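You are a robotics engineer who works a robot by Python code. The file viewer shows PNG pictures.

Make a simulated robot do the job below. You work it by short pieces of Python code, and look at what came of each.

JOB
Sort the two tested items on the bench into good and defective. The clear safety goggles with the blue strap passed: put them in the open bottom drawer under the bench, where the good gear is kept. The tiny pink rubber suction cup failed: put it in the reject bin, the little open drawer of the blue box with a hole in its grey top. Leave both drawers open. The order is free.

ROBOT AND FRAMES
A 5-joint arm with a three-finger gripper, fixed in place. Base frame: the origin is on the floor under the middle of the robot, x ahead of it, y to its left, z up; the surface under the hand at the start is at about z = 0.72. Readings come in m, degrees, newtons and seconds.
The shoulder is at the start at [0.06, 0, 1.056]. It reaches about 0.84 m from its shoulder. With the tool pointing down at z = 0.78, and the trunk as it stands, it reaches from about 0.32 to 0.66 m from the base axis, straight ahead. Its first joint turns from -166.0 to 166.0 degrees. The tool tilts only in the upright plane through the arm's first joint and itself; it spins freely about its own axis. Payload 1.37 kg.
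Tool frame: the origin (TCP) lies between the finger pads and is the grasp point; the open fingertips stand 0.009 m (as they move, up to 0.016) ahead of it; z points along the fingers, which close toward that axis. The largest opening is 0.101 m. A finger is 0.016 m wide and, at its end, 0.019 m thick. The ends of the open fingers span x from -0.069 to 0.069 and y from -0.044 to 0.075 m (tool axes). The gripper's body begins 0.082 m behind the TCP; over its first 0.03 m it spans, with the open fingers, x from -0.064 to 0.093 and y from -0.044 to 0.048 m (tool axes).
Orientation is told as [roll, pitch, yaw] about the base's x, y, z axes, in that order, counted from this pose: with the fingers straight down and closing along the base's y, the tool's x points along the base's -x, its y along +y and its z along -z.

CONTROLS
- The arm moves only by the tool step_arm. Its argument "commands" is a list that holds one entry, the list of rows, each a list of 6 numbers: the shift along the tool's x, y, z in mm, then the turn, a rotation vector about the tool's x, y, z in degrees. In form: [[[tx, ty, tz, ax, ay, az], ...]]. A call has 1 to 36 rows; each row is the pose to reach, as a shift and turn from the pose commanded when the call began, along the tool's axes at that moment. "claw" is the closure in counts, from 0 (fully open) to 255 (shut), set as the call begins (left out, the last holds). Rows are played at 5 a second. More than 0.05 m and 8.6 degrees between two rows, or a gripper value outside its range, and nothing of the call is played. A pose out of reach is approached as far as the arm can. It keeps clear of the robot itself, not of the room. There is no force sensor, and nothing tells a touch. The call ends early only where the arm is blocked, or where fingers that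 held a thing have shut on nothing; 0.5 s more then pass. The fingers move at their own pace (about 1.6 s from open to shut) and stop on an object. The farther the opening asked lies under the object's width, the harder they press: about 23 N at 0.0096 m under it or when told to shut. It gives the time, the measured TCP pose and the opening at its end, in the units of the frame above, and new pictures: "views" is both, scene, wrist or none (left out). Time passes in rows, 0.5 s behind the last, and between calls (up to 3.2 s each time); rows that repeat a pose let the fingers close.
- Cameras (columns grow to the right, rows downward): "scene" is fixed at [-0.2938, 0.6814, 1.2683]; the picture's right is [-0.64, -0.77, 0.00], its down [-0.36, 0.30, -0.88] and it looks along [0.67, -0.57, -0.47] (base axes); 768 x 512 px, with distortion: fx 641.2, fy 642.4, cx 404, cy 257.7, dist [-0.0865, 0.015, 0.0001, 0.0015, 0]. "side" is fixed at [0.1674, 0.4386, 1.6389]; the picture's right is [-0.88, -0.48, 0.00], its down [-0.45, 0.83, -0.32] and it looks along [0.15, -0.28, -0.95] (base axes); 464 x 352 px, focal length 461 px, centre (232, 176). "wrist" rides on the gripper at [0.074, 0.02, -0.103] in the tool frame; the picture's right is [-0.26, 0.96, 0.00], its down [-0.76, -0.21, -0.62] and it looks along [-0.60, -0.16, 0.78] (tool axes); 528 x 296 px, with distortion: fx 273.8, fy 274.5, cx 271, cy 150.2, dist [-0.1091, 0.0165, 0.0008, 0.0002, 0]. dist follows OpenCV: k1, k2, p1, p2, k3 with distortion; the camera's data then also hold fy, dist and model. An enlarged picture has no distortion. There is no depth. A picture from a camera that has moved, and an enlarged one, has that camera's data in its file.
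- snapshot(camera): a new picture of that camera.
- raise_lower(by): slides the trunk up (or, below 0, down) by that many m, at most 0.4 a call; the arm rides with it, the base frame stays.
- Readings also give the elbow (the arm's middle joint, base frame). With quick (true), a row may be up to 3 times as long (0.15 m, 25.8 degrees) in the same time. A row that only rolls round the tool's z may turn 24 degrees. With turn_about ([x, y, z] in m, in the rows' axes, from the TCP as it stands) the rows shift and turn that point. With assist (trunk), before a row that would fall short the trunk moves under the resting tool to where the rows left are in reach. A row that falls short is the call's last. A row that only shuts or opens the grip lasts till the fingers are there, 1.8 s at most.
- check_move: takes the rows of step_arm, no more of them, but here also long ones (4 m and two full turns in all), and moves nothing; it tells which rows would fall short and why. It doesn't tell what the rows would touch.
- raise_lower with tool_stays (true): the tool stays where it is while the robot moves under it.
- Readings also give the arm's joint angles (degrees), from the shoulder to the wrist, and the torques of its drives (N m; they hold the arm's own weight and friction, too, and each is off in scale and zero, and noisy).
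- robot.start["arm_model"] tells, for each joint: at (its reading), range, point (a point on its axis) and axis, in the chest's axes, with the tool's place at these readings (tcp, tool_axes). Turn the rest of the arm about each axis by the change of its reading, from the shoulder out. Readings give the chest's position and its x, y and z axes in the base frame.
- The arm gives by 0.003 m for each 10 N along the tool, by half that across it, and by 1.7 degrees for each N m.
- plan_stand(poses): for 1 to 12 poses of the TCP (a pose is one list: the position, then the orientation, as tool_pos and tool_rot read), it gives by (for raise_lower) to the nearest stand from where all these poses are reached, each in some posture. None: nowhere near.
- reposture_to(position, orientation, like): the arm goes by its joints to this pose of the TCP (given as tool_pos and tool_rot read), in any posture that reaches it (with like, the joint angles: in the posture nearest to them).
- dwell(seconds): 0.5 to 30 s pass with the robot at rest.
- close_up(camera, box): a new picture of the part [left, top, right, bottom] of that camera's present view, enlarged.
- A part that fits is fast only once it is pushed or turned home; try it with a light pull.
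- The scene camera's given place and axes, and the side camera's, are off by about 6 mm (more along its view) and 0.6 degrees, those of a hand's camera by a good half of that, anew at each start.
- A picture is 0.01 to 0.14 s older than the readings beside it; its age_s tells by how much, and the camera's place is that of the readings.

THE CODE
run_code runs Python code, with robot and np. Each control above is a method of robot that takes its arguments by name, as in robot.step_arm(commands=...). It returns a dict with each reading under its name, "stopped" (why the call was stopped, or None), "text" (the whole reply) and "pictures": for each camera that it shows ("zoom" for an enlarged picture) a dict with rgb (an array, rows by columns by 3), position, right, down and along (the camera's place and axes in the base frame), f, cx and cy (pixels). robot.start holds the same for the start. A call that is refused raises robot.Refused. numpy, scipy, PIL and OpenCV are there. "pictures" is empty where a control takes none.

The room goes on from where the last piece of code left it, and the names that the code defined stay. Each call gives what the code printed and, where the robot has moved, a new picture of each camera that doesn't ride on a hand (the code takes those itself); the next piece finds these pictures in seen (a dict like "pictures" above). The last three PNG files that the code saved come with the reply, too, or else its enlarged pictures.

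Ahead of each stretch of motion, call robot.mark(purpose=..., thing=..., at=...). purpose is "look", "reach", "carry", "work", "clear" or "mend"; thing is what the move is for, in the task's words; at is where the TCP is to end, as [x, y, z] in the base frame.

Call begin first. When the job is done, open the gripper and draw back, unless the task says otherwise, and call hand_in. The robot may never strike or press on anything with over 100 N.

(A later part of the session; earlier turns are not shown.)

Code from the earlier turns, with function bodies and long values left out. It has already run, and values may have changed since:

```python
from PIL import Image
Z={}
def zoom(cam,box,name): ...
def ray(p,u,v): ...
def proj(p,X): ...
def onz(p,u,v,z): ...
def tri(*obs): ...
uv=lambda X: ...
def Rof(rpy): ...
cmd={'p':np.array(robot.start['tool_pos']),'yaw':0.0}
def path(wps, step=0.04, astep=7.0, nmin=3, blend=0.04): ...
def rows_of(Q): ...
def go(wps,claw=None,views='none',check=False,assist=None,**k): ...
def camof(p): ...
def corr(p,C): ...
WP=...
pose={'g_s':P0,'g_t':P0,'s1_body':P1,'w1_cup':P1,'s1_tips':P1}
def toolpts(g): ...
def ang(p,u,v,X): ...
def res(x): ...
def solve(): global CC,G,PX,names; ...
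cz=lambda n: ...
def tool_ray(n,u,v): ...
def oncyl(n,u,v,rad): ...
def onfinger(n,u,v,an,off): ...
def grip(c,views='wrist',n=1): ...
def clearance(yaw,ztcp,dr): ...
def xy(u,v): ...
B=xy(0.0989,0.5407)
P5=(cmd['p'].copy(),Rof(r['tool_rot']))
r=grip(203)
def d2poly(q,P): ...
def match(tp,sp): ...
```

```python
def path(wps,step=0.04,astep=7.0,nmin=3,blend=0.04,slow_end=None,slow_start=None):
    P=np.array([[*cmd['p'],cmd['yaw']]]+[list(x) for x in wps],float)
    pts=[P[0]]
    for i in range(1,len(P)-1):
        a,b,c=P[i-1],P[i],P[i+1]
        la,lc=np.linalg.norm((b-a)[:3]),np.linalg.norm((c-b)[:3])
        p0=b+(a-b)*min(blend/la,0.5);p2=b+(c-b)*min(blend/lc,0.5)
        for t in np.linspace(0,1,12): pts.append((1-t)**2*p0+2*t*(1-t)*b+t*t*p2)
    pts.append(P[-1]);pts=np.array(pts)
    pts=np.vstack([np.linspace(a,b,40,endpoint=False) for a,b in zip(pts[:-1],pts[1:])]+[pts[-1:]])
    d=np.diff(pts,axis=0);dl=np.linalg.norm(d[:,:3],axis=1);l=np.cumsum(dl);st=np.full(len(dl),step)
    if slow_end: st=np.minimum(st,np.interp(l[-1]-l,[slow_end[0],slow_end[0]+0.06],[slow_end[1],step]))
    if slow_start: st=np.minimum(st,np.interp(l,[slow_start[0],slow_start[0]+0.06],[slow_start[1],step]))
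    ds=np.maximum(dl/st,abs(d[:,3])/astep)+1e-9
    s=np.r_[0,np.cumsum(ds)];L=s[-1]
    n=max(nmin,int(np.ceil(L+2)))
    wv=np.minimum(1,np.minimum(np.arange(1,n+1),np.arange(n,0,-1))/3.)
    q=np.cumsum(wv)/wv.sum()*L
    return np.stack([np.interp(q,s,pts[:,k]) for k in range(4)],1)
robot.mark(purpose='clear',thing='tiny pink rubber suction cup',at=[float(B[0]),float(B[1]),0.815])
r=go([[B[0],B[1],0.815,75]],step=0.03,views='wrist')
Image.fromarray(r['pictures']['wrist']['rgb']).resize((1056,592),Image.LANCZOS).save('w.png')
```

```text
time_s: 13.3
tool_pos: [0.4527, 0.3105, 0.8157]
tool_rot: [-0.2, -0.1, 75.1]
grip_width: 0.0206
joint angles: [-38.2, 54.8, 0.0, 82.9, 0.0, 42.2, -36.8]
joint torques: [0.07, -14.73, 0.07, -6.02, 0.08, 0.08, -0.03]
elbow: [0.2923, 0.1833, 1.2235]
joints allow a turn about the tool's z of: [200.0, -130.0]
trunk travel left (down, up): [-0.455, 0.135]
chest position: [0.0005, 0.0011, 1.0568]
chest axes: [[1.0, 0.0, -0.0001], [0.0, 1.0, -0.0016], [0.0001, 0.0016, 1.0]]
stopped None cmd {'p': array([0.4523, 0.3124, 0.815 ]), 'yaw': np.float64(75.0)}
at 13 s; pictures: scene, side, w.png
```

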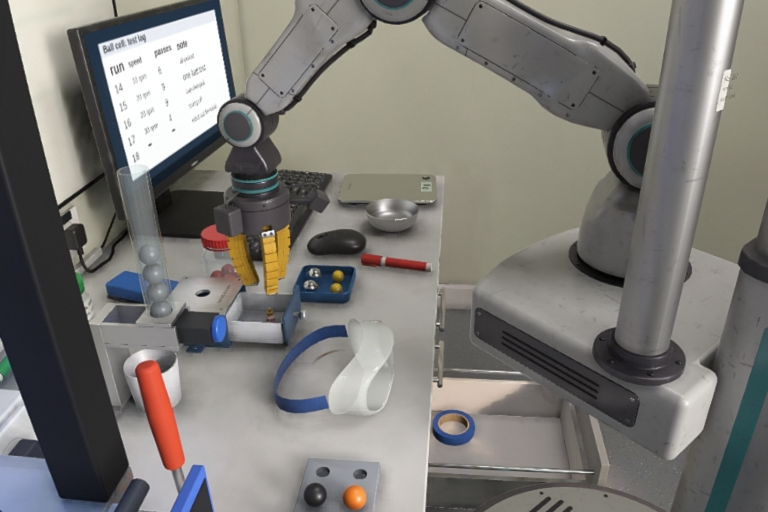

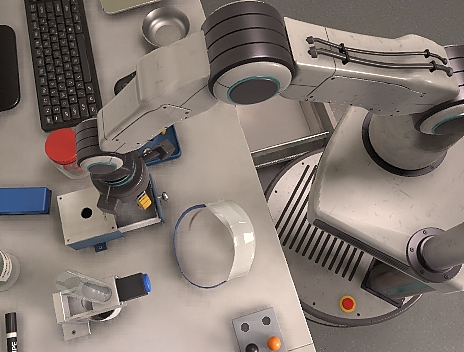

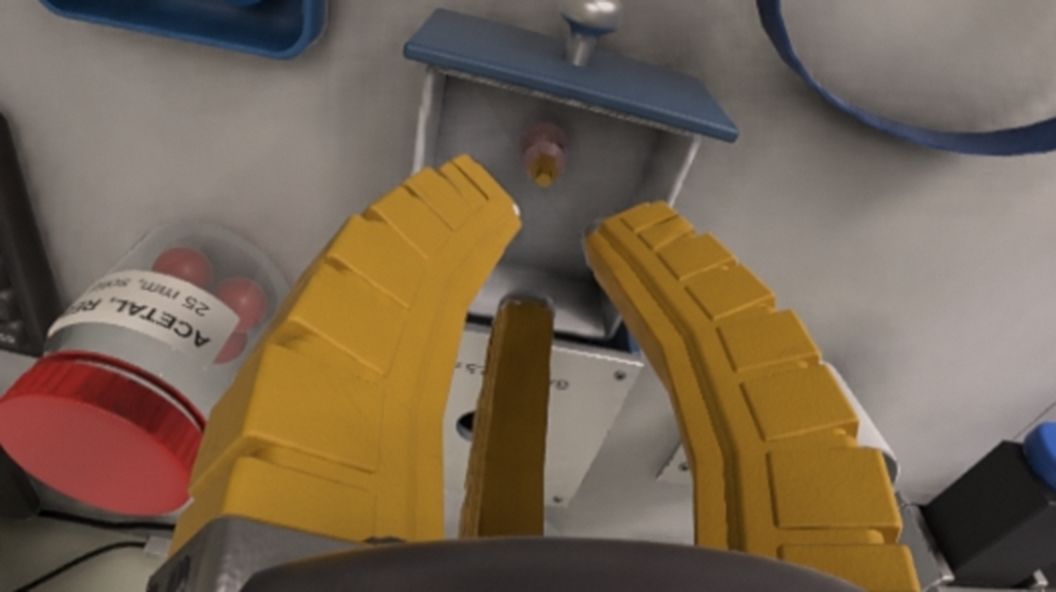

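```python
Gp=xy(-0.020,0.357);print(Gp)
wp=[[Gp[0],Gp[1],0.84,75],[Gp[0],Gp[1],0.766,75]]
c=robot.check_move(commands=[rows_of(path(wp,blend=0.03,slow_end=(0.04,0.015)))]);print(c['text'])
if 'every row is in reach' in c['text']:
    robot.mark(purpose='reach',thing='clear safety goggles with the blue strap',at=[float(Gp[0]),float(Gp[1]),0.766])
    r=go(wp,claw=20,blend=0.03,slow_end=(0.04,0.015),views='wrist')
    Image.fromarray(r['pictures']['wrist']['rgb']).resize((1056,592),Image.LANCZOS).save('w.png')
    zoom('scene',[265,270,455,430],'s7')
```

```text
[0.2383 0.2666]
would fall short: row 11, 12 (row 11: the arm would meet the robot's body; short by 0.012 m and 0.0 degrees; the last pose is in reach with the trunk moved by -0.05 m; with assist the robot looks for a place from which the rows are in reach)
at 13 s; pictures: scene, side
```

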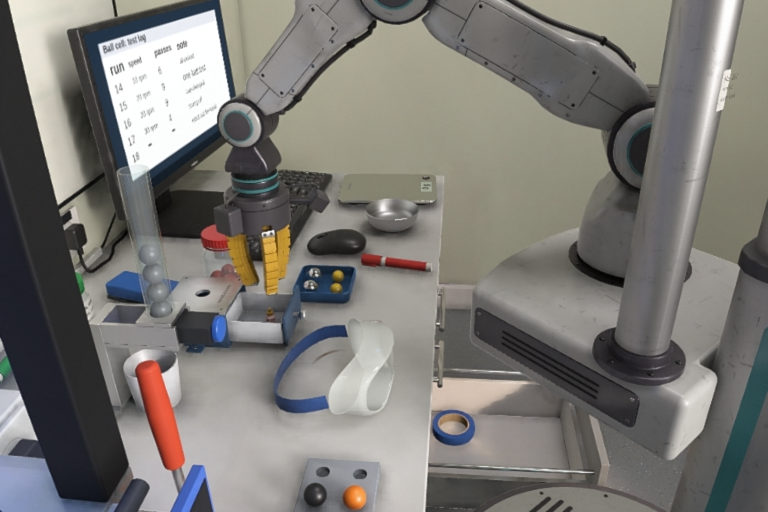

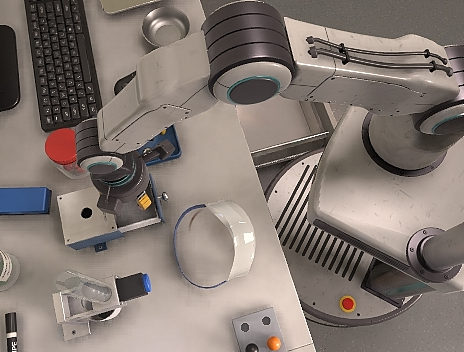

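```python
for px in [(308,218),(312,200),(322,160),(340,115),(365,85),(385,75),(425,295)]:
    print(px,[uv(onz(cz('T'),*px,z)) for z in (0.80,0.88)],onz(cz('T'),*px,0.88))
for px in [(472,300),(471,340)]:
    print(px,[uv(onz(cz('S'),*px,z)) for z in (0.78,0.82,0.86,0.88)])
for px in [(201,0),(224,70),(262,190),(316,350)]: print('edge side',uv(onz(cz('T'),*px,0.718)))
for px in [(445,178),(438,300),(427,510)]: print('edge scene',uv(onz(cz('S'),*px,0.718)))
print('handle',uv(onz(cz('s_gog'),681,85,0.6)))
print('tape',uv(onz(cz('s_dr'),169,257,0.09)),uv(onz(cz('s_dr'),228,260,0.09)),uv(onz(cz('t_dr'),123,180,0.09)))
for yaw in (75,15,135,-45): print(yaw,robot.plan_stand(poses=[[float(Gp[0]),float(Gp[1]),z,0,0,yaw] for z in (0.766,0.80,0.86)])['text'])
for u_,v_,yaw in [(0.44,0.08,-15),(0.46,0.08,-15),(0.48,0.08,-15)]:
    D=xy(u_,v_);print(u_,D,robot.plan_stand(poses=[[float(D[0]),float(D[1]),z,0,0,yaw] for z in (0.10,0.15,0.2,0.25,0.3,0.35,0.4,0.45,0.5)])['text'])
```

```text
(308, 218) [array([-0.0346,  0.2398,  0.8   ]), array([-0.0494,  0.2578,  0.88  ])] [0.1474 0.2172 0.88  ]
(312, 200) [array([-0.0037,  0.221 ,  0.8   ]), array([-0.0214,  0.2408,  0.88  ])] [0.1551 0.1854 0.88  ]
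(322, 160) [array([0.0674, 0.1752, 0.8   ]), array([0.0429, 0.1993, 0.88  ])] [0.1713 0.1106 0.88  ]
(340, 115) [array([0.1486, 0.1073, 0.8   ]), array([0.1164, 0.1378, 0.88  ])] [0.1798 0.0151 0.88  ]
(365, 85) [array([0.1984, 0.0336, 0.8   ]), array([0.1615, 0.0711, 0.88  ])] [ 0.1645 -0.0639  0.88  ]
(385, 75) [array([ 0.2086, -0.015 ,  0.8   ]), array([0.1708, 0.0271, 0.88  ])] [ 0.14   -0.1016  0.88  ]
(425, 295) [array([-0.225 ,  0.0873,  0.8   ]), array([-0.2218,  0.1198,  0.88  ])] [-0.0721  0.2415  0.88  ]
(472, 300) [array([0.107 , 0.2389, 0.78  ]), array([0.0413, 0.2417, 0.82  ]), array([-0.0244,  0.2445,  0.86  ]), array([-0.0572,  0.2459,  0.88  ])]
(471, 340) [array([0.0057, 0.2417, 0.78  ]), array([-0.0517,  0.2443,  0.82  ]), array([-0.1092,  0.2468,  0.86  ]), array([-0.1379,  0.2481,  0.88  ])]
edge side [0.5678 0.2911 0.718 ]
edge side [0.3642 0.2911 0.718 ]
edge side [0.0646 0.2939 0.718 ]
edge side [-0.2635  0.291   0.718 ]
edge scene [0.7703 0.2909 0.718 ]
edge scene [0.2049 0.2902 0.718 ]
edge scene [-0.2242  0.2883  0.718 ]
handle [0.2914 0.2775 0.6   ]
tape [0.6056 0.2478 0.09  ] [0.6056 0.1908 0.09  ] [0.5967 0.1933 0.09  ]
75 by: -0.1
15 by: 0.0
135 by: 0.0
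-45 by: 0.0
0.44 [ 0.3677 -0.2546] by: -0.4
0.46 [ 0.3818 -0.2687] by: -0.4
0.48 [ 0.396  -0.2828] by: -0.4
at 13 s; pictures: scene, side
```

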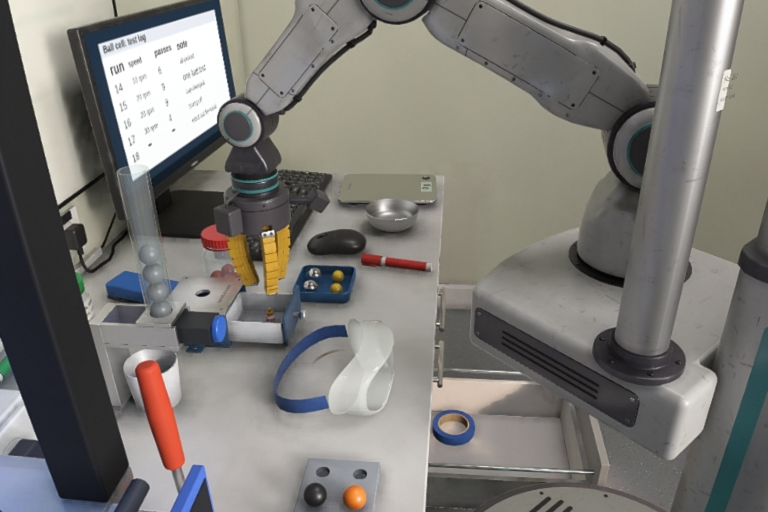

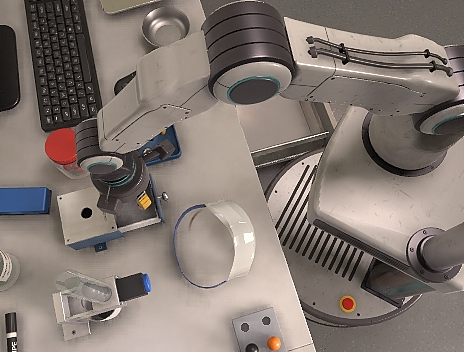

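```python
wp=[[Gp[0],Gp[1],0.84,-45],[Gp[0],Gp[1],0.766,-45]]
kw=dict(blend=0.03,slow_end=(0.04,0.018),astep=8.4)
c=robot.check_move(commands=[rows_of(path(wp,**kw))]);print(c['text'],len(path(wp,**kw)))
if 'every row is in reach' in c['text']:
    robot.mark(purpose='reach',thing='clear safety goggles with the blue strap',at=[float(Gp[0]),float(Gp[1]),0.766])
    r=go(wp,claw=10,views='wrist',**kw)
    Z['W7']=r['pictures']['wrist']
    Image.fromarray(r['pictures']['wrist']['rgb']).resize((1056,592),Image.LANCZOS).save('w.png')
    zoom('scene',[265,270,455,430],'s7')
```

```text
every row is in reach 20
time_s: 17.8
tool_pos: [0.2392, 0.2657, 0.7669]
tool_rot: [-0.1, -0.2, -45.1]
grip_width: 0.0945
joint angles: [-55.7, 46.7, 0.0, 130.2, 0.0, 3.1, 100.8]
joint torques: [-0.05, -10.68, 0.05, -2.22, -0.03, -0.21, 0.0]
elbow: [0.2138, 0.2213, 1.2595]
joints allow a turn about the tool's z of: [70.0, -80.0]
trunk travel left (down, up): [-0.455, 0.135]
chest position: [-0.0009, 0.0022, 1.0556]
chest axes: [[1.0, 0.0, 0.0004], [0.0, 1.0, -0.0016], [-0.0004, 0.0016, 1.0]]
stopped None cmd {'p': array([0.2383, 0.2666, 0.766 ]), 'yaw': np.float64(-45.0)}
s7 {'position': [-0.2938, 0.6814, 1.2683], 'right': [-0.6436, -0.7653, 0.0], 'down': [-0.3614, 0.3039, -0.8815], 'along': [0.6746, -0.5674, -0.4722], 'f': 2031.2, 'cx': 525.5, 'cy': -38.9, 'age_s': 0.046, 'rgb': (512, 768, 3)}
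at 18 s; pictures: scene, side, w.png, s7.png
```

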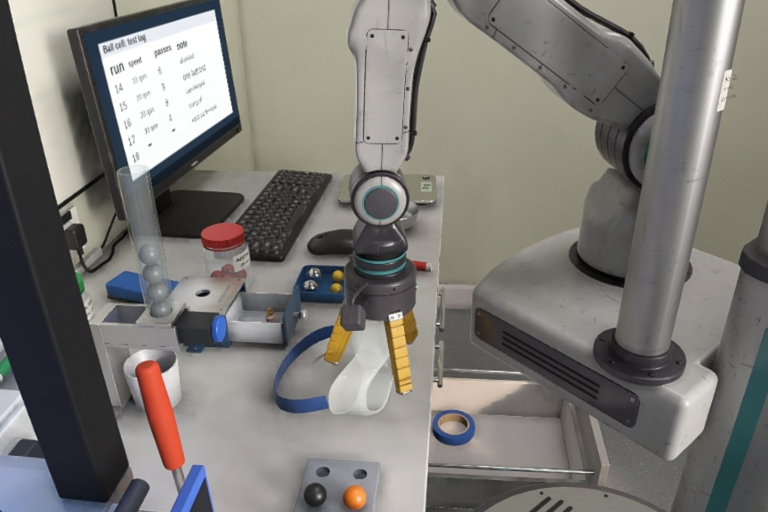

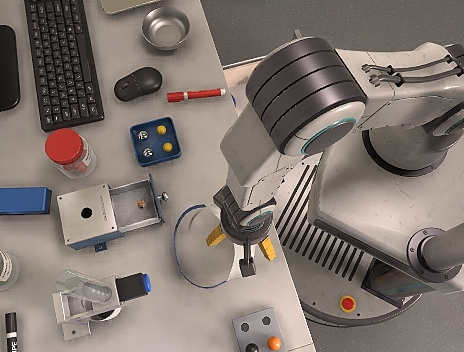

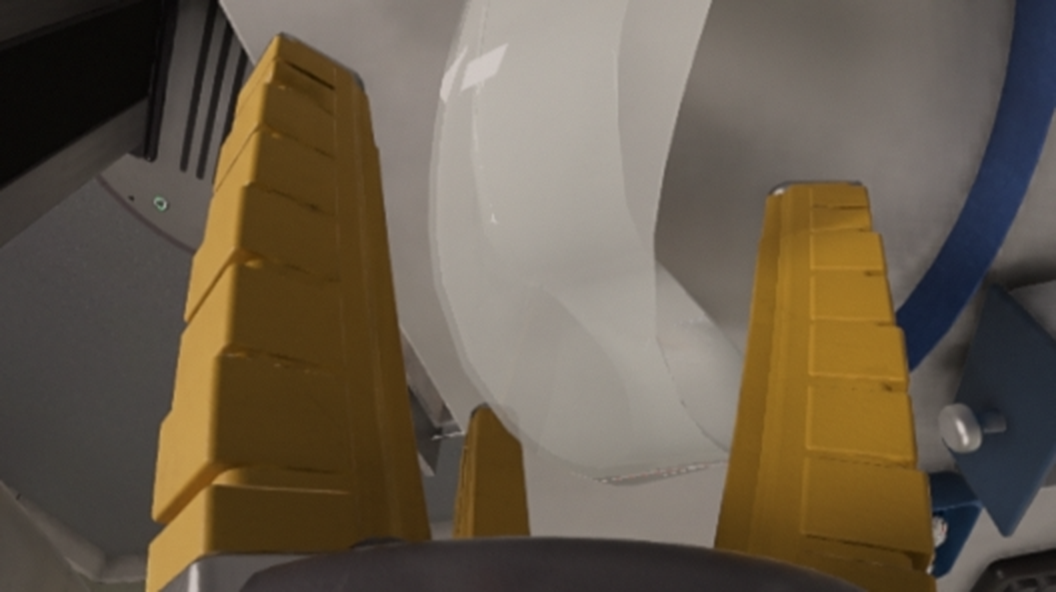

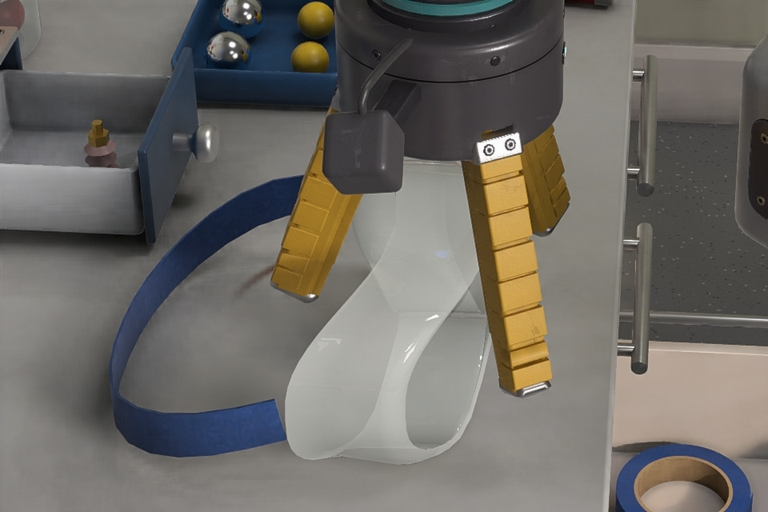

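```python
r=grip(155)
Z['W8']=r['pictures']['wrist']
Image.fromarray(r['pictures']['wrist']['rgb']).resize((1056,592),Image.LANCZOS).save('w.png')
zoom('scene',[265,270,455,430],'s8')
```

```text
time_s: 19.2
tool_pos: [0.2396, 0.2648, 0.7663]
tool_rot: [0.2, -0.1, -44.9]
grip_width: 0.047
joint angles: [-55.8, 46.5, 0.0, 130.3, 0.0, 3.1, 100.8]
joint torques: [0.07, -10.65, -0.29, -1.77, 0.04, -0.07, 0.02]
elbow: [0.2121, 0.2233, 1.2619]
joints allow a turn about the tool's z of: [70.0, -80.0]
trunk travel left (down, up): [-0.455, 0.135]
chest position: [-0.001, 0.0022, 1.0556]
chest axes: [[1.0, 0.0, 0.0006], [0.0, 1.0, -0.0016], [-0.0006, 0.0016, 1.0]]
s8 {'position': [-0.2938, 0.6814, 1.2683], 'right': [-0.6436, -0.7653, 0.0], 'down': [-0.3614, 0.3039, -0.8815], 'along': [0.6746, -0.5674, -0.4722], 'f': 2031.2, 'cx': 525.5, 'cy': -38.9, 'age_s': 0.05, 'rgb': (512, 768, 3)}
at 19 s; pictures: scene, side, w.png, s8.png
```

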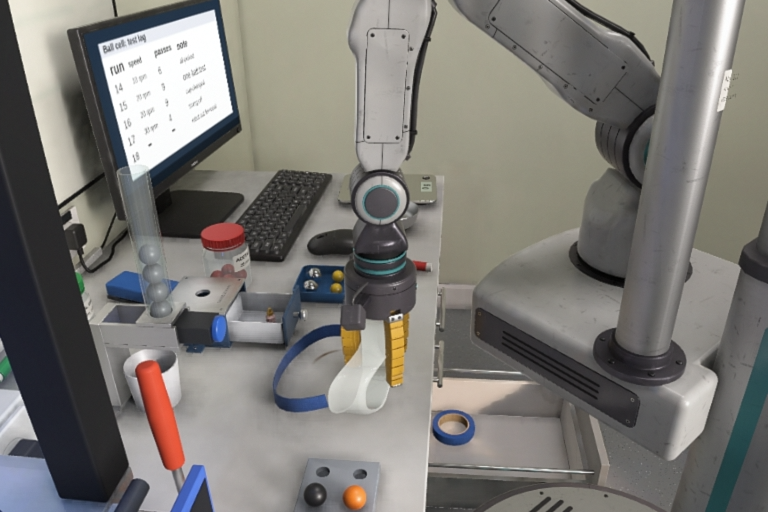

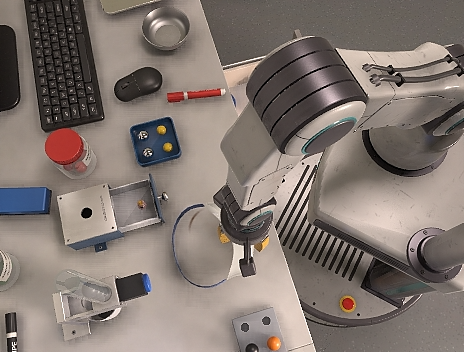

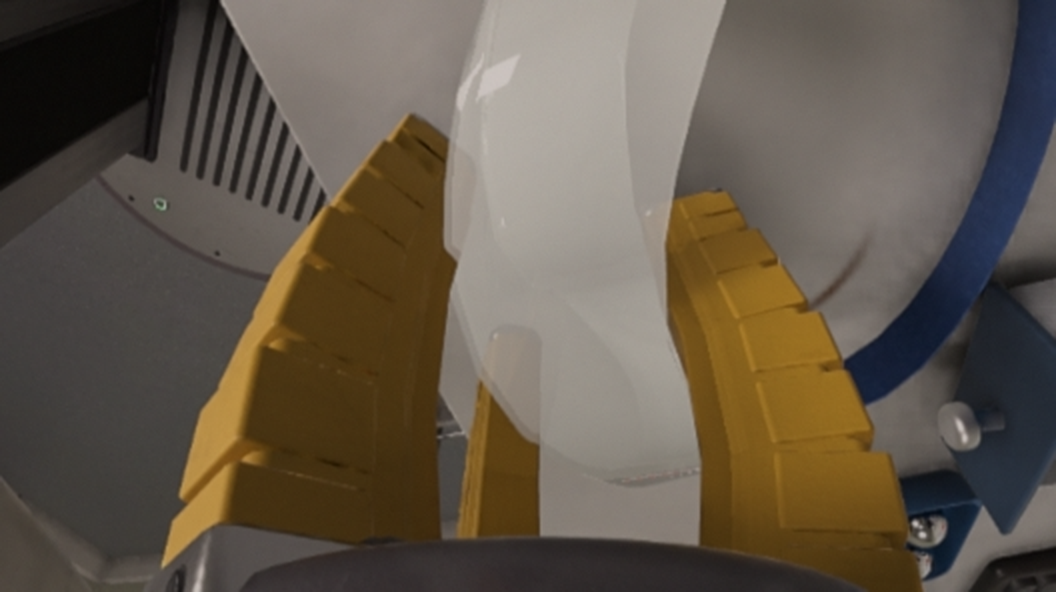

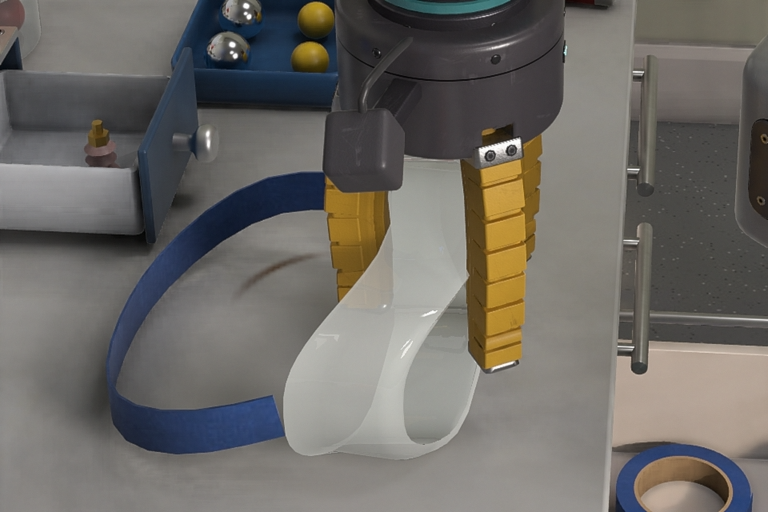

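```python
D=xy(0.45,0.08);print(D)
wp=[[Gp[0],Gp[1],0.84,-46],[0.315,0.22,0.845,-60]]
kw=dict(blend=0.035,slow_start=(0.02,0.02),astep=7)
c=robot.check_move(commands=[rows_of(path(wp+[[0.41,0.07,0.845,-88],[0.43,-0.09,0.845,-112],[D[0],D[1],0.83,-135],[D[0],D[1],0.62,-135]],**kw))]);print(c['text'])
c=robot.check_move(commands=[rows_of(path(wp,**kw))]);print(c['text'])
if 'every row is in reach' in c['text']:
    robot.mark(purpose='carry',thing='clear safety goggles with the blue strap',at=[float(D[0]),float(D[1]),0.115])
    r=go(wp,claw=175,views='wrist',**kw)
    Z['W9']=r['pictures']['wrist']
    Image.fromarray(r['pictures']['wrist']['rgb']).resize((1056,592),Image.LANCZOS).save('w.png')
    zoom('scene',[245,170,455,360],'s9')
```

```text
[ 0.3748 -0.2616]
every row is in reach
every row is in reach
time_s: 21.2
tool_pos: [0.316, 0.2203, 0.8457]
tool_rot: [0.0, -0.1, -59.9]
grip_width: 0.047
joint angles: [-40.5, 33.6, 0.0, 126.9, 0.0, 19.6, 100.4]
joint torques: [-0.26, -11.1, 0.1, -3.75, -0.05, -0.22, 0.07]
elbow: [0.2223, 0.1397, 1.3166]
joints allow a turn about the tool's z of: [70.0, -270.0]
trunk travel left (down, up): [-0.455, 0.135]
chest position: [-0.0007, 0.002, 1.0556]
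chest axes: [[1.0, 0.0, 0.0003], [0.0, 1.0, -0.0014], [-0.0003, 0.0014, 1.0]]
stopped None cmd {'p': array([0.315, 0.22 , 0.845]), 'yaw': np.float64(-60.0)}
s9 {'position': [-0.2938, 0.6814, 1.2683], 'right': [-0.6436, -0.7653, 0.0], 'down': [-0.3614, 0.3039, -0.8815], 'along': [0.6746, -0.5674, -0.4722], 'f': 1716.9, 'cx': 530.1, 'cy': 236.1, 'age_s': 0.072, 'rgb': (512, 768, 3)}
at 21 s; pictures: scene, side, w.png, s9.png
```

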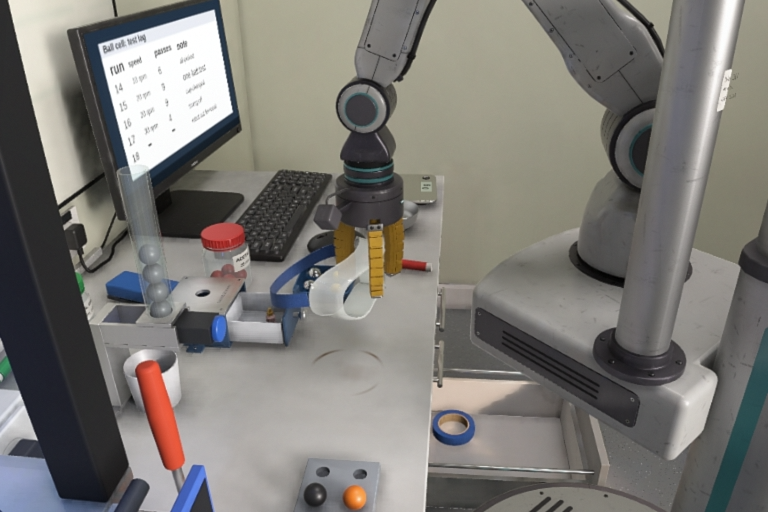

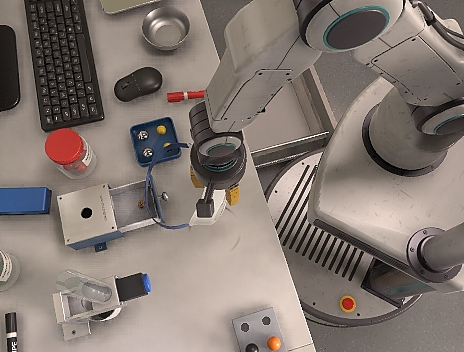

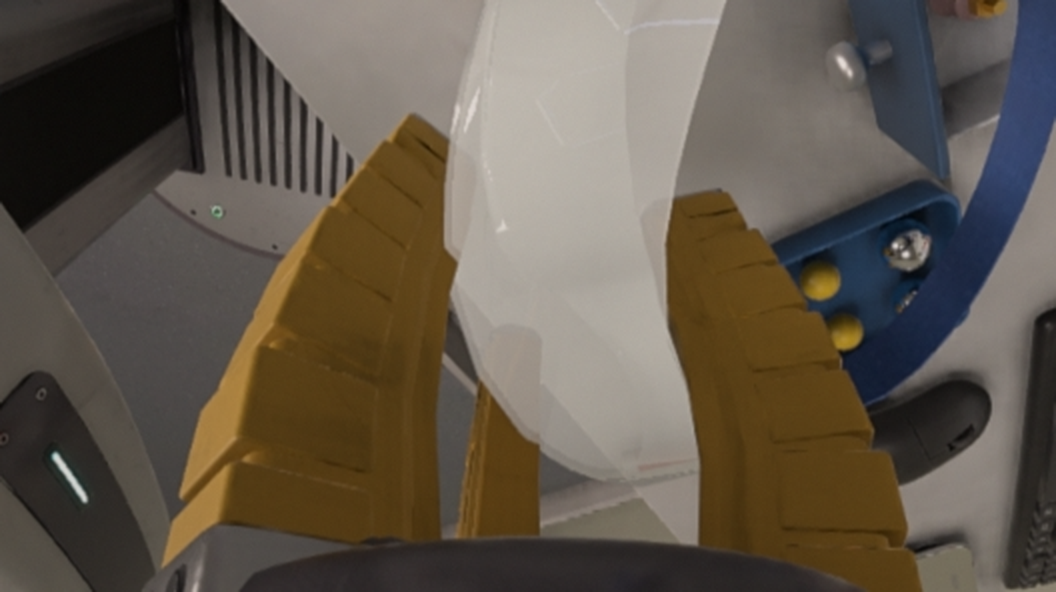

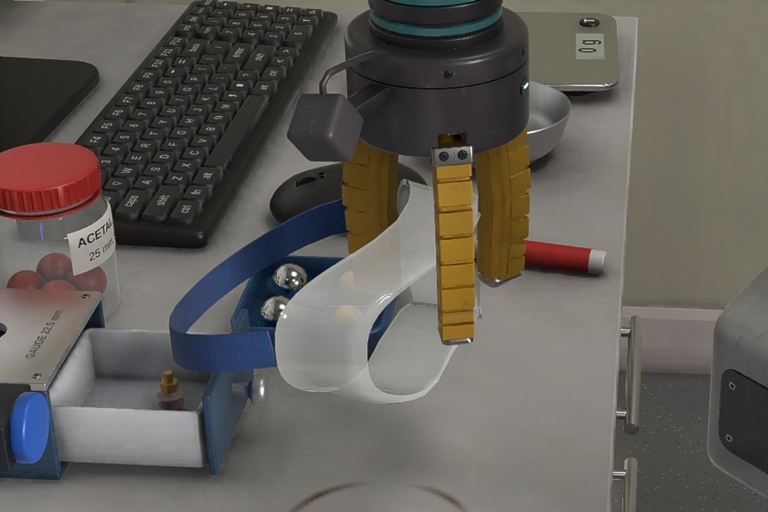

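```python
wp=[[0.385,0.07,0.845,-88],[0.39,-0.10,0.845,-115],[D[0],D[1],0.835,-135],[D[0],D[1],0.63,-135]]
kw=dict(blend=0.07,step=0.04,astep=7)
c=robot.check_move(commands=[rows_of(path(wp+[[D[0],D[1],0.50,-135]],**kw))]);print(c['text'])
if 'every row is in reach' in c['text']:
    robot.mark(purpose='carry',thing='clear safety goggles with the blue strap',at=[float(D[0]),float(D[1]),0.115])
    r=go(wp,views='wrist',**kw)
    Z['W10']=r['pictures']['wrist']
    Image.fromarray(r['pictures']['wrist']['rgb']).resize((1056,592),Image.LANCZOS).save('w.png')
```

```text
every row is in reach
time_s: 26.1
tool_pos: [0.3762, -0.2618, 0.6301]
tool_rot: [0.0, 0.1, -135.0]
grip_width: 0.047
joint angles: [39.7, 73.2, 0.0, 97.6, 0.0, 9.1, 95.4]
joint torques: [-0.52, -14.08, 0.64, -2.62, 0.01, -0.21, 0.07]
elbow: [0.3173, -0.2112, 1.1183]
joints allow a turn about the tool's z of: [70.0, -260.0]
trunk travel left (down, up): [-0.455, 0.135]
chest position: [-0.0004, 0.0002, 1.0552]
chest axes: [[1.0, 0.0, 0.0], [0.0, 1.0, 0.0002], [0.0, -0.0002, 1.0]]
stopped None cmd {'p': array([ 0.3748, -0.2616,  0.63  ]), 'yaw': np.float64(-135.0)}
at 26 s; pictures: scene, side, w.png
```

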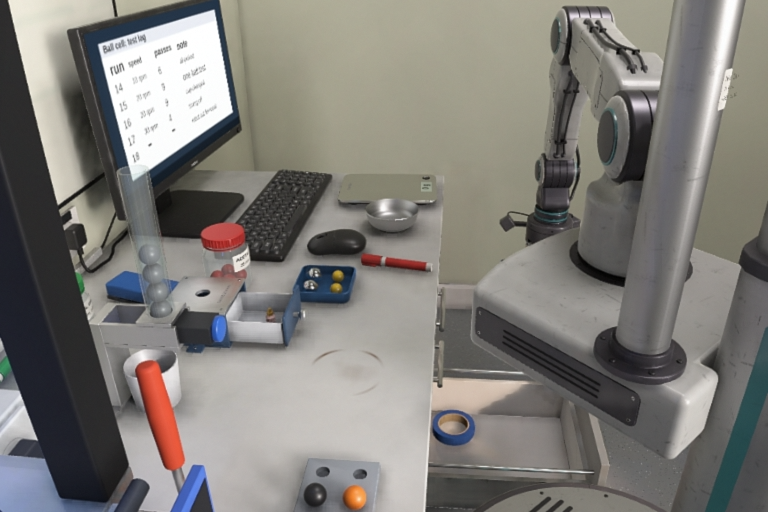

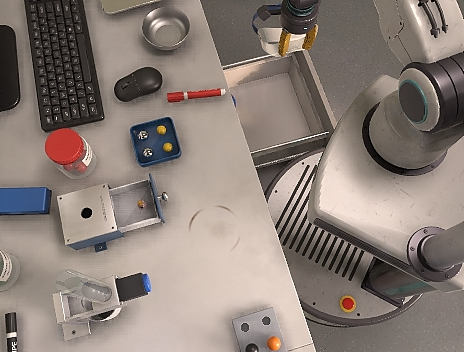

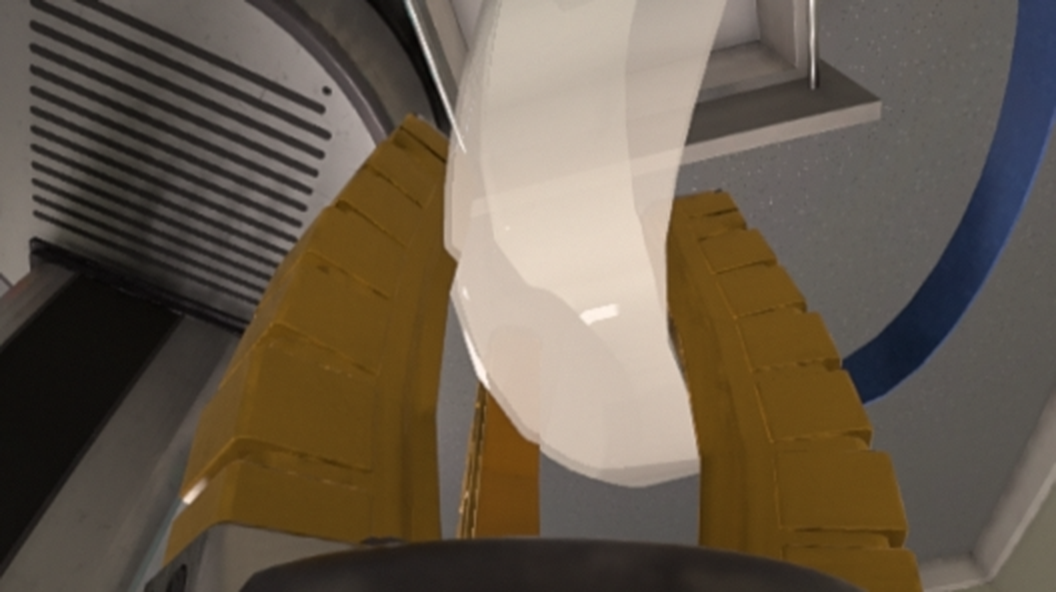

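```python
zoom('wrist',[330,0,460,85],'w10')
print(proj(cz('w10'),[PX['floor']]))
```

```text
w10 {'position': [0.4423, -0.2242, 0.733], 'right': [0.4927, -0.8703, -0.0001], 'down': [-0.6825, -0.3864, 0.6203], 'along': [-0.5399, -0.3056, -0.7843], 'f': 821.5, 'cx': -136.4, 'cy': 493.7, 'age_s': 0.027, 'rgb': (296, 528, 3)}
[[200.4644  80.2023]]
at 26 s; pictures: w10.png
```

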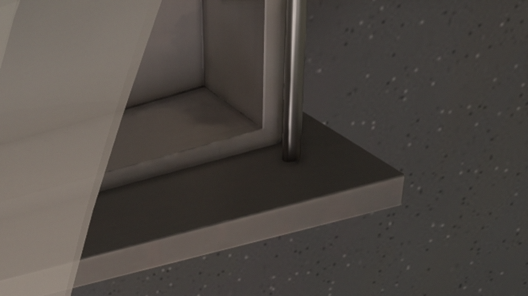

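```python
WP['floor'].append(('w10',205,86))
WP['walltop']=[('b',125,209),('w10',263,128)]
WP['railfar']=[('b',146,169),('w10',290,158)]
WP['fronttop']=[('b',141,62),('w10',403,175),('W0',68,52)]
WP['screw3'].append(('W4',313.7,201.3))
WP['bftf'].append(('w10',110,62));WP['bftn'].append(('w10',440,147))
solve()
for z in (0.06,0.07,0.08):
    print(z,'near floor edge pts',uv(onz(cz('a'),348,416,z)),uv(onz(cz('c'),185,202,z)),uv(onz(cz('w10'),130,106,z)))
```

```text
rms 42.2814885080333 max 487.4267007722073
[[-2.705   1.9473 -6.9954  0.5649  0.5161  0.3072]
 [-4.3629 -1.5104 -5.37    0.1874 -0.008   0.1155]
 [-0.3169 -2.0264 -2.8926 -0.2896 -0.1785  0.1621]]
[ 0.0045  0.0454 -0.0893  0.044  -0.1272  1.6023  0.0313  0.0256  0.0157  0.0436]
cuptop [0.2259 0.4321 0.747 ] [-0.1458  0.4653  0.747 ] [0.0008 0.0005 0.0034]
cupbase [0.2259 0.4324 0.7185] [-0.146   0.4655  0.7185] [0.0008 0.0005 0.0035]
screw1 [0.5843 0.382  0.7809] [0.143  0.6833 0.7809] [0.0012 0.0009 0.0036]
screw2 [0.5235 0.3212 0.7802] [0.1431 0.5973 0.7802] [0.001  0.0008 0.0035]
screw3 [0.4623 0.3821 0.7804] [0.0567 0.5971 0.7804] [0.0009 0.0007 0.0034]
hole [0.5234 0.382  0.7804] [0.0999 0.6402 0.7804] [0.0011 0.0008 0.0035]
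foot [0.4813 0.4241 0.7225] [0.0405 0.6402 0.7225] [0.0014 0.0009 0.0037]
bftf [0.4554 0.2565 0.7772] [0.1407 0.5034 0.7772] [0.0034 0.0019 0.0043]
bftn [0.4214 0.3066 0.7574] [0.0812 0.5148 0.7574] [0.0034 0.0021 0.0041]
bfbn [0.3955 0.3195 0.7237] [0.0538 0.5056 0.7237] [0.0012 0.0008 0.0036]
knob [0.4153 0.2749 0.7492] [0.0993 0.4881 0.7492] [0.0012 0.0008 0.0036]
strapnt [0.2272 0.3637 0.7628] [-0.0965  0.4178  0.7628] [0.0015 0.0009 0.0037]
strapnb [0.225  0.3614 0.7425] [-0.0965  0.4147  0.7425] [0.0014 0.0009 0.0038]
strapft [0.3353 0.2548 0.7631] [0.0569 0.4172 0.7631] [0.0014 0.0011 0.0036]
y1 [0.4728 0.1758 0.7317] [0.21   0.4586 0.7317] [0.0011 0.0009 0.0037]
y2 [0.5061 0.148  0.7313] [0.2532 0.4625 0.7313] [0.0012 0.001  0.0037]
floor [ 0.4427 -0.5119  0.0713] [ 0.675  -0.0489  0.0713] [0.0017 0.0032 0.0073]
rail [ 0.1963 -0.2832  0.2129] [ 0.3391 -0.0614  0.2129] [0.0015 0.0029 0.0062]
plate [0.1835 0.4197 0.728 ] [-0.167   0.4265  0.728 ] [0.0008 0.0005 0.0034]
walltop [ 0.4432 -0.5154  0.1776] [ 0.6778 -0.0511  0.1776] [0.0016 0.0056 0.0105]
railfar [ 0.4386 -0.5265  0.2097] [ 0.6825 -0.0622  0.2097] [0.0015 0.0058 0.0104]
fronttop [ 0.4638 -0.5548  0.2669] [ 0.7203 -0.0643  0.2669] [0.0018 0.0079 0.0118]
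0.06 near floor edge pts [ 0.4642 -0.0516  0.06  ] [ 0.4017 -0.0523  0.06  ] [ 0.6236 -0.0515  0.06  ]
0.07 near floor edge pts [ 0.4546 -0.0488  0.07  ] [ 0.398  -0.0493  0.07  ] [ 0.6213 -0.0484  0.07  ]
0.08 near floor edge pts [ 0.445  -0.0461  0.08  ] [ 0.3942 -0.0462  0.08  ] [ 0.6191 -0.0453  0.08  ]
at 26 s; pictures: none, as the robot has not moved
```

```python
WP['bftf'][-1]=('w4',110,62);WP['bftn'][-1]=('w4',440,147)
solve()
robot.mark(purpose='carry',thing='clear safety goggles with the blue strap',at=[float(D[0]),float(D[1]),0.118])
r=robot.raise_lower(by=-0.4);print(r['text'],r['stopped'])
cmd['p'][2]-=0.4
Z['W11']=robot.snapshot(camera='wrist')['pictures']['wrist']
Image.fromarray(Z['W11']['rgb']).resize((1056,592),Image.LANCZOS).save('w.png')
zoom('side',[210,20,360,180],'t11')
zoom('scene',[410,300,650,512],'s11')
```

```text
rms 0.5715295975201 max 3.010993454785873
[[-2.3753  2.2527 -6.5422  0.5119  0.4835  0.3418]
 [-3.8315 -1.2716 -4.7026  0.1708 -0.0556  0.1309]
 [ 0.4226 -1.4277 -2.4064 -0.0887 -0.2859  0.1398]]
[ 0.0045  0.0454 -0.0883  0.0439 -0.1261  1.6029  0.0313  0.0254  0.0165  0.0436]
cuptop [0.226  0.4325 0.7462] [-0.146   0.4656  0.7462] [0.0007 0.0005 0.0031]
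cupbase [0.226  0.4328 0.7175] [-0.1462  0.4658  0.7175] [0.0008 0.0005 0.0032]
screw1 [0.5845 0.3823 0.7797] [0.143  0.6837 0.7797] [0.0012 0.0008 0.0033]
screw2 [0.5236 0.3215 0.7792] [0.1429 0.5976 0.7792] [0.001  0.0007 0.0032]
screw3 [0.4621 0.3826 0.7797] [0.0562 0.5973 0.7797] [0.0009 0.0006 0.0031]
hole [0.5235 0.3823 0.7793] [0.0998 0.6405 0.7793] [0.001  0.0007 0.0032]
foot [0.4816 0.4244 0.7213] [0.0405 0.6406 0.7213] [0.0014 0.0008 0.0034]
bftf [0.4602 0.2548 0.7724] [0.1452 0.5056 0.7724] [0.0008 0.0005 0.0032]
bftn [0.3948 0.3198 0.7731] [0.053  0.5053 0.7731] [0.0007 0.0006 0.0031]
bfbn [0.3957 0.3197 0.7227] [0.0537 0.5059 0.7227] [0.0012 0.0008 0.0033]
knob [0.4154 0.2752 0.7482] [0.0991 0.4884 0.7482] [0.0012 0.0008 0.0033]
strapnt [0.2277 0.3638 0.7614] [-0.0963  0.4183  0.7614] [0.0015 0.0009 0.0035]
strapnb [0.2255 0.3615 0.7411] [-0.0962  0.415   0.7411] [0.0013 0.0009 0.0035]
strapft [0.3355 0.255  0.7618] [0.0569 0.4175 0.7618] [0.0014 0.0011 0.0034]
y1 [0.4727 0.1762 0.7305] [0.2097 0.4588 0.7305] [0.0011 0.0009 0.0034]
y2 [0.5062 0.1482 0.73  ] [0.2531 0.4627 0.73  ] [0.0012 0.001  0.0034]
floor [ 0.4436 -0.5121  0.0679] [ 0.6758 -0.0485  0.0679] [0.0016 0.0032 0.0069]
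rail [ 0.1968 -0.2833  0.2101] [ 0.3395 -0.0612  0.2101] [0.0015 0.0029 0.0059]
plate [0.1836 0.4201 0.727 ] [-0.1672  0.4268  0.727 ] [0.0008 0.0005 0.0032]
walltop [ 0.4438 -0.5154  0.1754] [ 0.6783 -0.0506  0.1754] [0.0015 0.0055 0.0103]
railfar [ 0.4392 -0.5265  0.2076] [ 0.6828 -0.0617  0.2076] [0.0015 0.0058 0.0101]
fronttop [ 0.464  -0.5538  0.2664] [ 0.7197 -0.0635  0.2664] [0.0017 0.0078 0.0116]
time_s: 32.0
tool_pos: [0.3755, -0.2621, 0.2312]
tool_rot: [0.0, 0.1, -135.0]
grip_width: 0.047
joint angles: [39.8, 73.1, 0.0, 97.8, 0.0, 9.1, 95.3]
joint torques: [-0.34, -13.9, 0.47, -3.34, 0.05, -0.25, 0.02]
elbow: [0.3146, -0.2129, 0.7183]
trunk travel left (down, up): [-0.055, 0.535]
chest position: [0.0005, -0.001, 0.6549]
chest axes: [[1.0, 0.0, 0.0], [0.0, 1.0, 0.0002], [0.0, -0.0002, 1.0]] None
t11 {'position': [0.1674, 0.4386, 1.6389], 'right': [-0.8772, -0.4801, 0.0], 'down': [-0.4548, 0.831, -0.3202], 'along': [0.1537, -0.2809, -0.9474], 'f': 1015.0, 'cx': 115.4, 'cy': 343.2, 'age_s': 0.084, 'rgb': (352, 464, 3)}
s11 {'position': [-0.2938, 0.6814, 1.2683], 'right': [-0.6436, -0.7653, 0.0], 'down': [-0.3614, 0.3039, -0.8815], 'along': [0.6746, -0.5674, -0.4722], 'f': 1505.1, 'cx': 81.3, 'cy': -99.1, 'age_s': 0.055, 'rgb': (512, 768, 3)}
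at 32 s; pictures: scene, side, w.png, t11.png, s11.png
```

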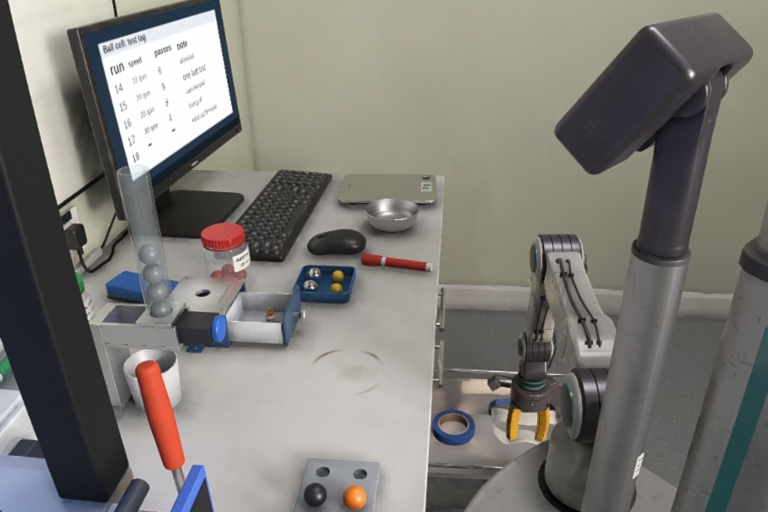

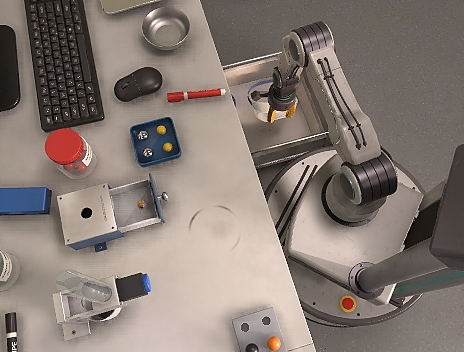

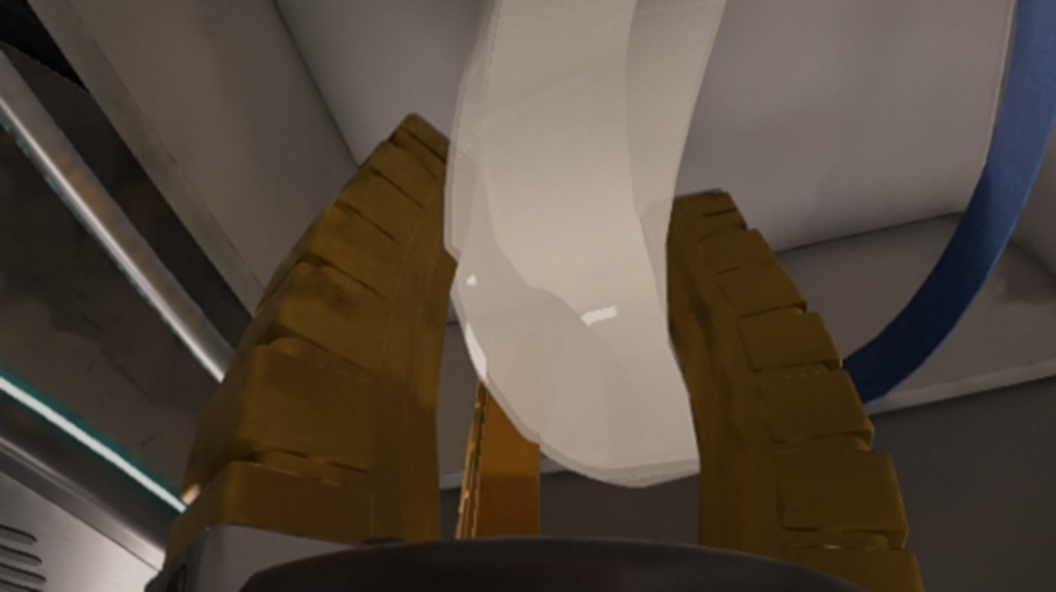

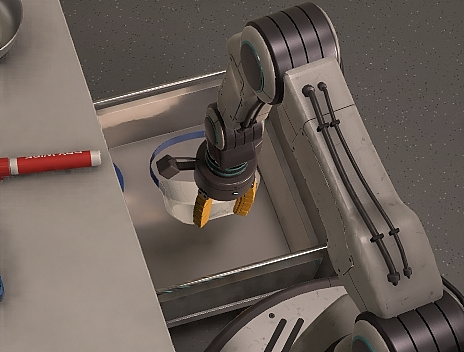

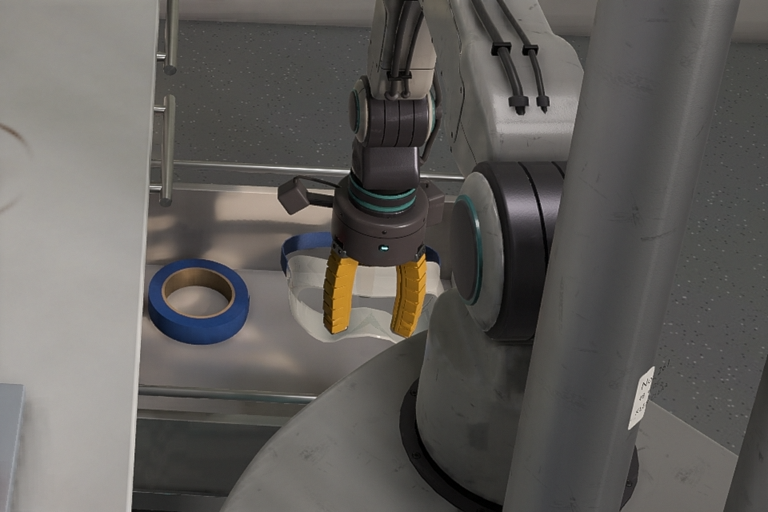

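```python
zoom('wrist',[370,60,528,220],'w11')
a=Z['w11']['rgb'].astype(float);Image.fromarray(np.clip(a*1.8,0,255).astype('uint8')).resize((1056,592),Image.LANCZOS).save('w11.png')
for z in (0.06,0.065,0.07,0.075,0.08):
    print(z,'W11',uv(onz(cz('W11'),390,125.7,z))[1],uv(onz(cz('W11'),479,106,z))[1],'w10',uv(onz(cz('w10'),130,106,z))[1],uv(onz(cz('w10'),205,86,z))[1],'S',uv(onz(cz('a'),348,416,z))[1],'T',uv(onz(cz('c'),185,202,z))[1],'near edge u',uv(onz(cz('W11'),178,82,z))[0],uv(onz(cz('W11'),137,0,z))[0],'far u',uv(onz(cz('w10'),205,86,z))[0],uv(onz(cz('a'),296,158,z))[0])
```

```text
w11 {'position': [0.441, -0.2241, 0.333], 'right': [0.4921, -0.8705, -0.0006], 'down': [-0.6821, -0.3861, 0.6211], 'along': [-0.5409, -0.3052, -0.7837], 'f': 453.0, 'cx': 4.7, 'cy': 167.9, 'age_s': 0.03, 'rgb': (296, 528, 3)}
0.06 W11 -0.0561 -0.0557 w10 -0.0497 -0.0508 S -0.0502 T -0.051 near edge u 0.3397 0.3396 far u 0.6785 0.6851
0.065 W11 -0.0522 -0.0519 w10 -0.0482 -0.0493 S -0.0489 T -0.0495 near edge u 0.3421 0.342 far u 0.6769 0.6794
0.07 W11 -0.0483 -0.048 w10 -0.0467 -0.0477 S -0.0475 T -0.048 near edge u 0.3445 0.3444 far u 0.6754 0.6737
0.075 W11 -0.0445 -0.0442 w10 -0.0451 -0.0462 S -0.0462 T -0.0464 near edge u 0.3469 0.3468 far u 0.6739 0.668
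0.08 W11 -0.0406 -0.0403 w10 -0.0436 -0.0447 S -0.0448 T -0.0449 near edge u 0.3493 0.3492 far u 0.6723 0.6623
at 32 s; pictures: w11.png
```

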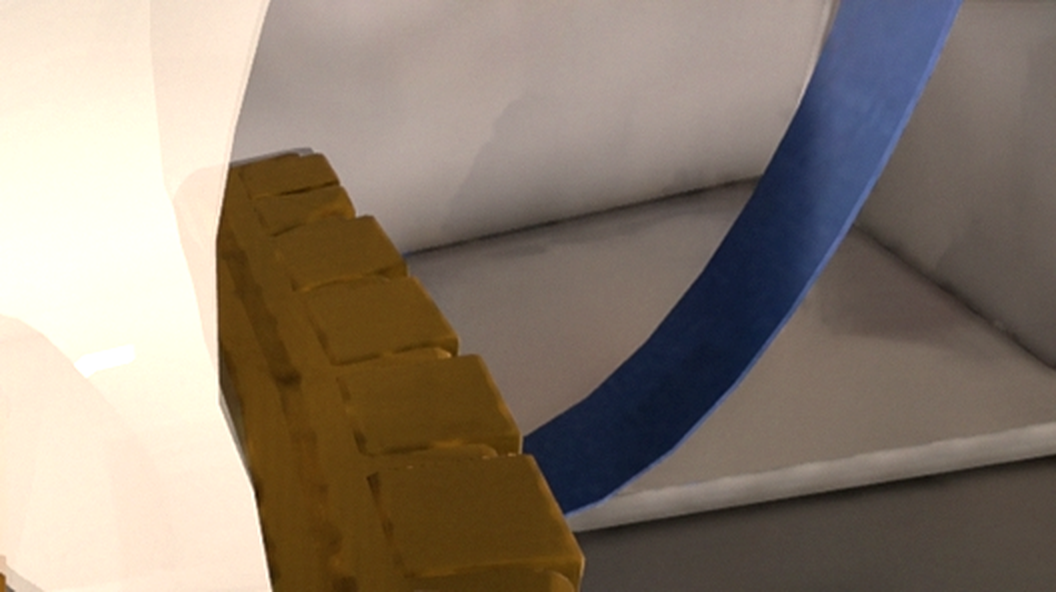

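```python
wp=[[D[0],D[1],0.119,-135]];kw=dict(step=0.035,slow_end=(0.012,0.01))
c=robot.check_move(commands=[rows_of(path(wp,**kw))]);print(c['text'])
if 'every row is in reach' in c['text']:
    robot.mark(purpose='carry',thing='clear safety goggles with the blue strap',at=[float(D[0]),float(D[1]),0.119])
    r=go(wp,views='wrist',**kw)
    Z['W12']=r['pictures']['wrist']
    Image.fromarray(r['pictures']['wrist']['rgb']).resize((1056,592),Image.LANCZOS).save('w.png')
    zoom('side',[225,65,325,165],'t12')
    zoom('scene',[425,385,585,500],'s12')
```

```text
every row is in reach
time_s: 34.0
tool_pos: [0.374, -0.2629, 0.1206]
tool_rot: [0.1, 0.1, -135.1]
grip_width: 0.047
joint angles: [39.9, 91.8, 0.0, 79.8, 0.0, 8.4, 95.3]
joint torques: [-0.63, -13.79, 0.33, -3.07, 0.03, -0.08, 0.01]
elbow: [0.3157, -0.2173, 0.6098]
joints allow a turn about the tool's z of: [70.0, -260.0]
trunk travel left (down, up): [-0.055, 0.535]
chest position: [0.0005, -0.001, 0.6549]
chest axes: [[1.0, 0.0, 0.0001], [0.0, 1.0, 0.0002], [-0.0001, -0.0002, 1.0]]
stopped None cmd {'p': array([ 0.3748, -0.2616,  0.119 ]), 'yaw': np.float64(-135.0)}
t12 {'position': [0.1674, 0.4386, 1.6389], 'right': [-0.8772, -0.4801, 0.0], 'down': [-0.4548, 0.831, -0.3202], 'along': [0.1537, -0.2809, -0.9474], 'f': 1624.0, 'cx': 80.6, 'cy': 390.7, 'age_s': 0.07, 'rgb': (352, 464, 3)}
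s12 {'position': [-0.2938, 0.6814, 1.2683], 'right': [-0.6436, -0.7653, 0.0], 'down': [-0.3614, 0.3039, -0.8815], 'along': [0.6746, -0.5674, -0.4722], 'f': 2763.3, 'cx': -58.2, 'cy': -549.5, 'age_s': 0.041, 'rgb': (512, 768, 3)}
at 34 s; pictures: scene, side, w.png, t12.png, s12.png
```

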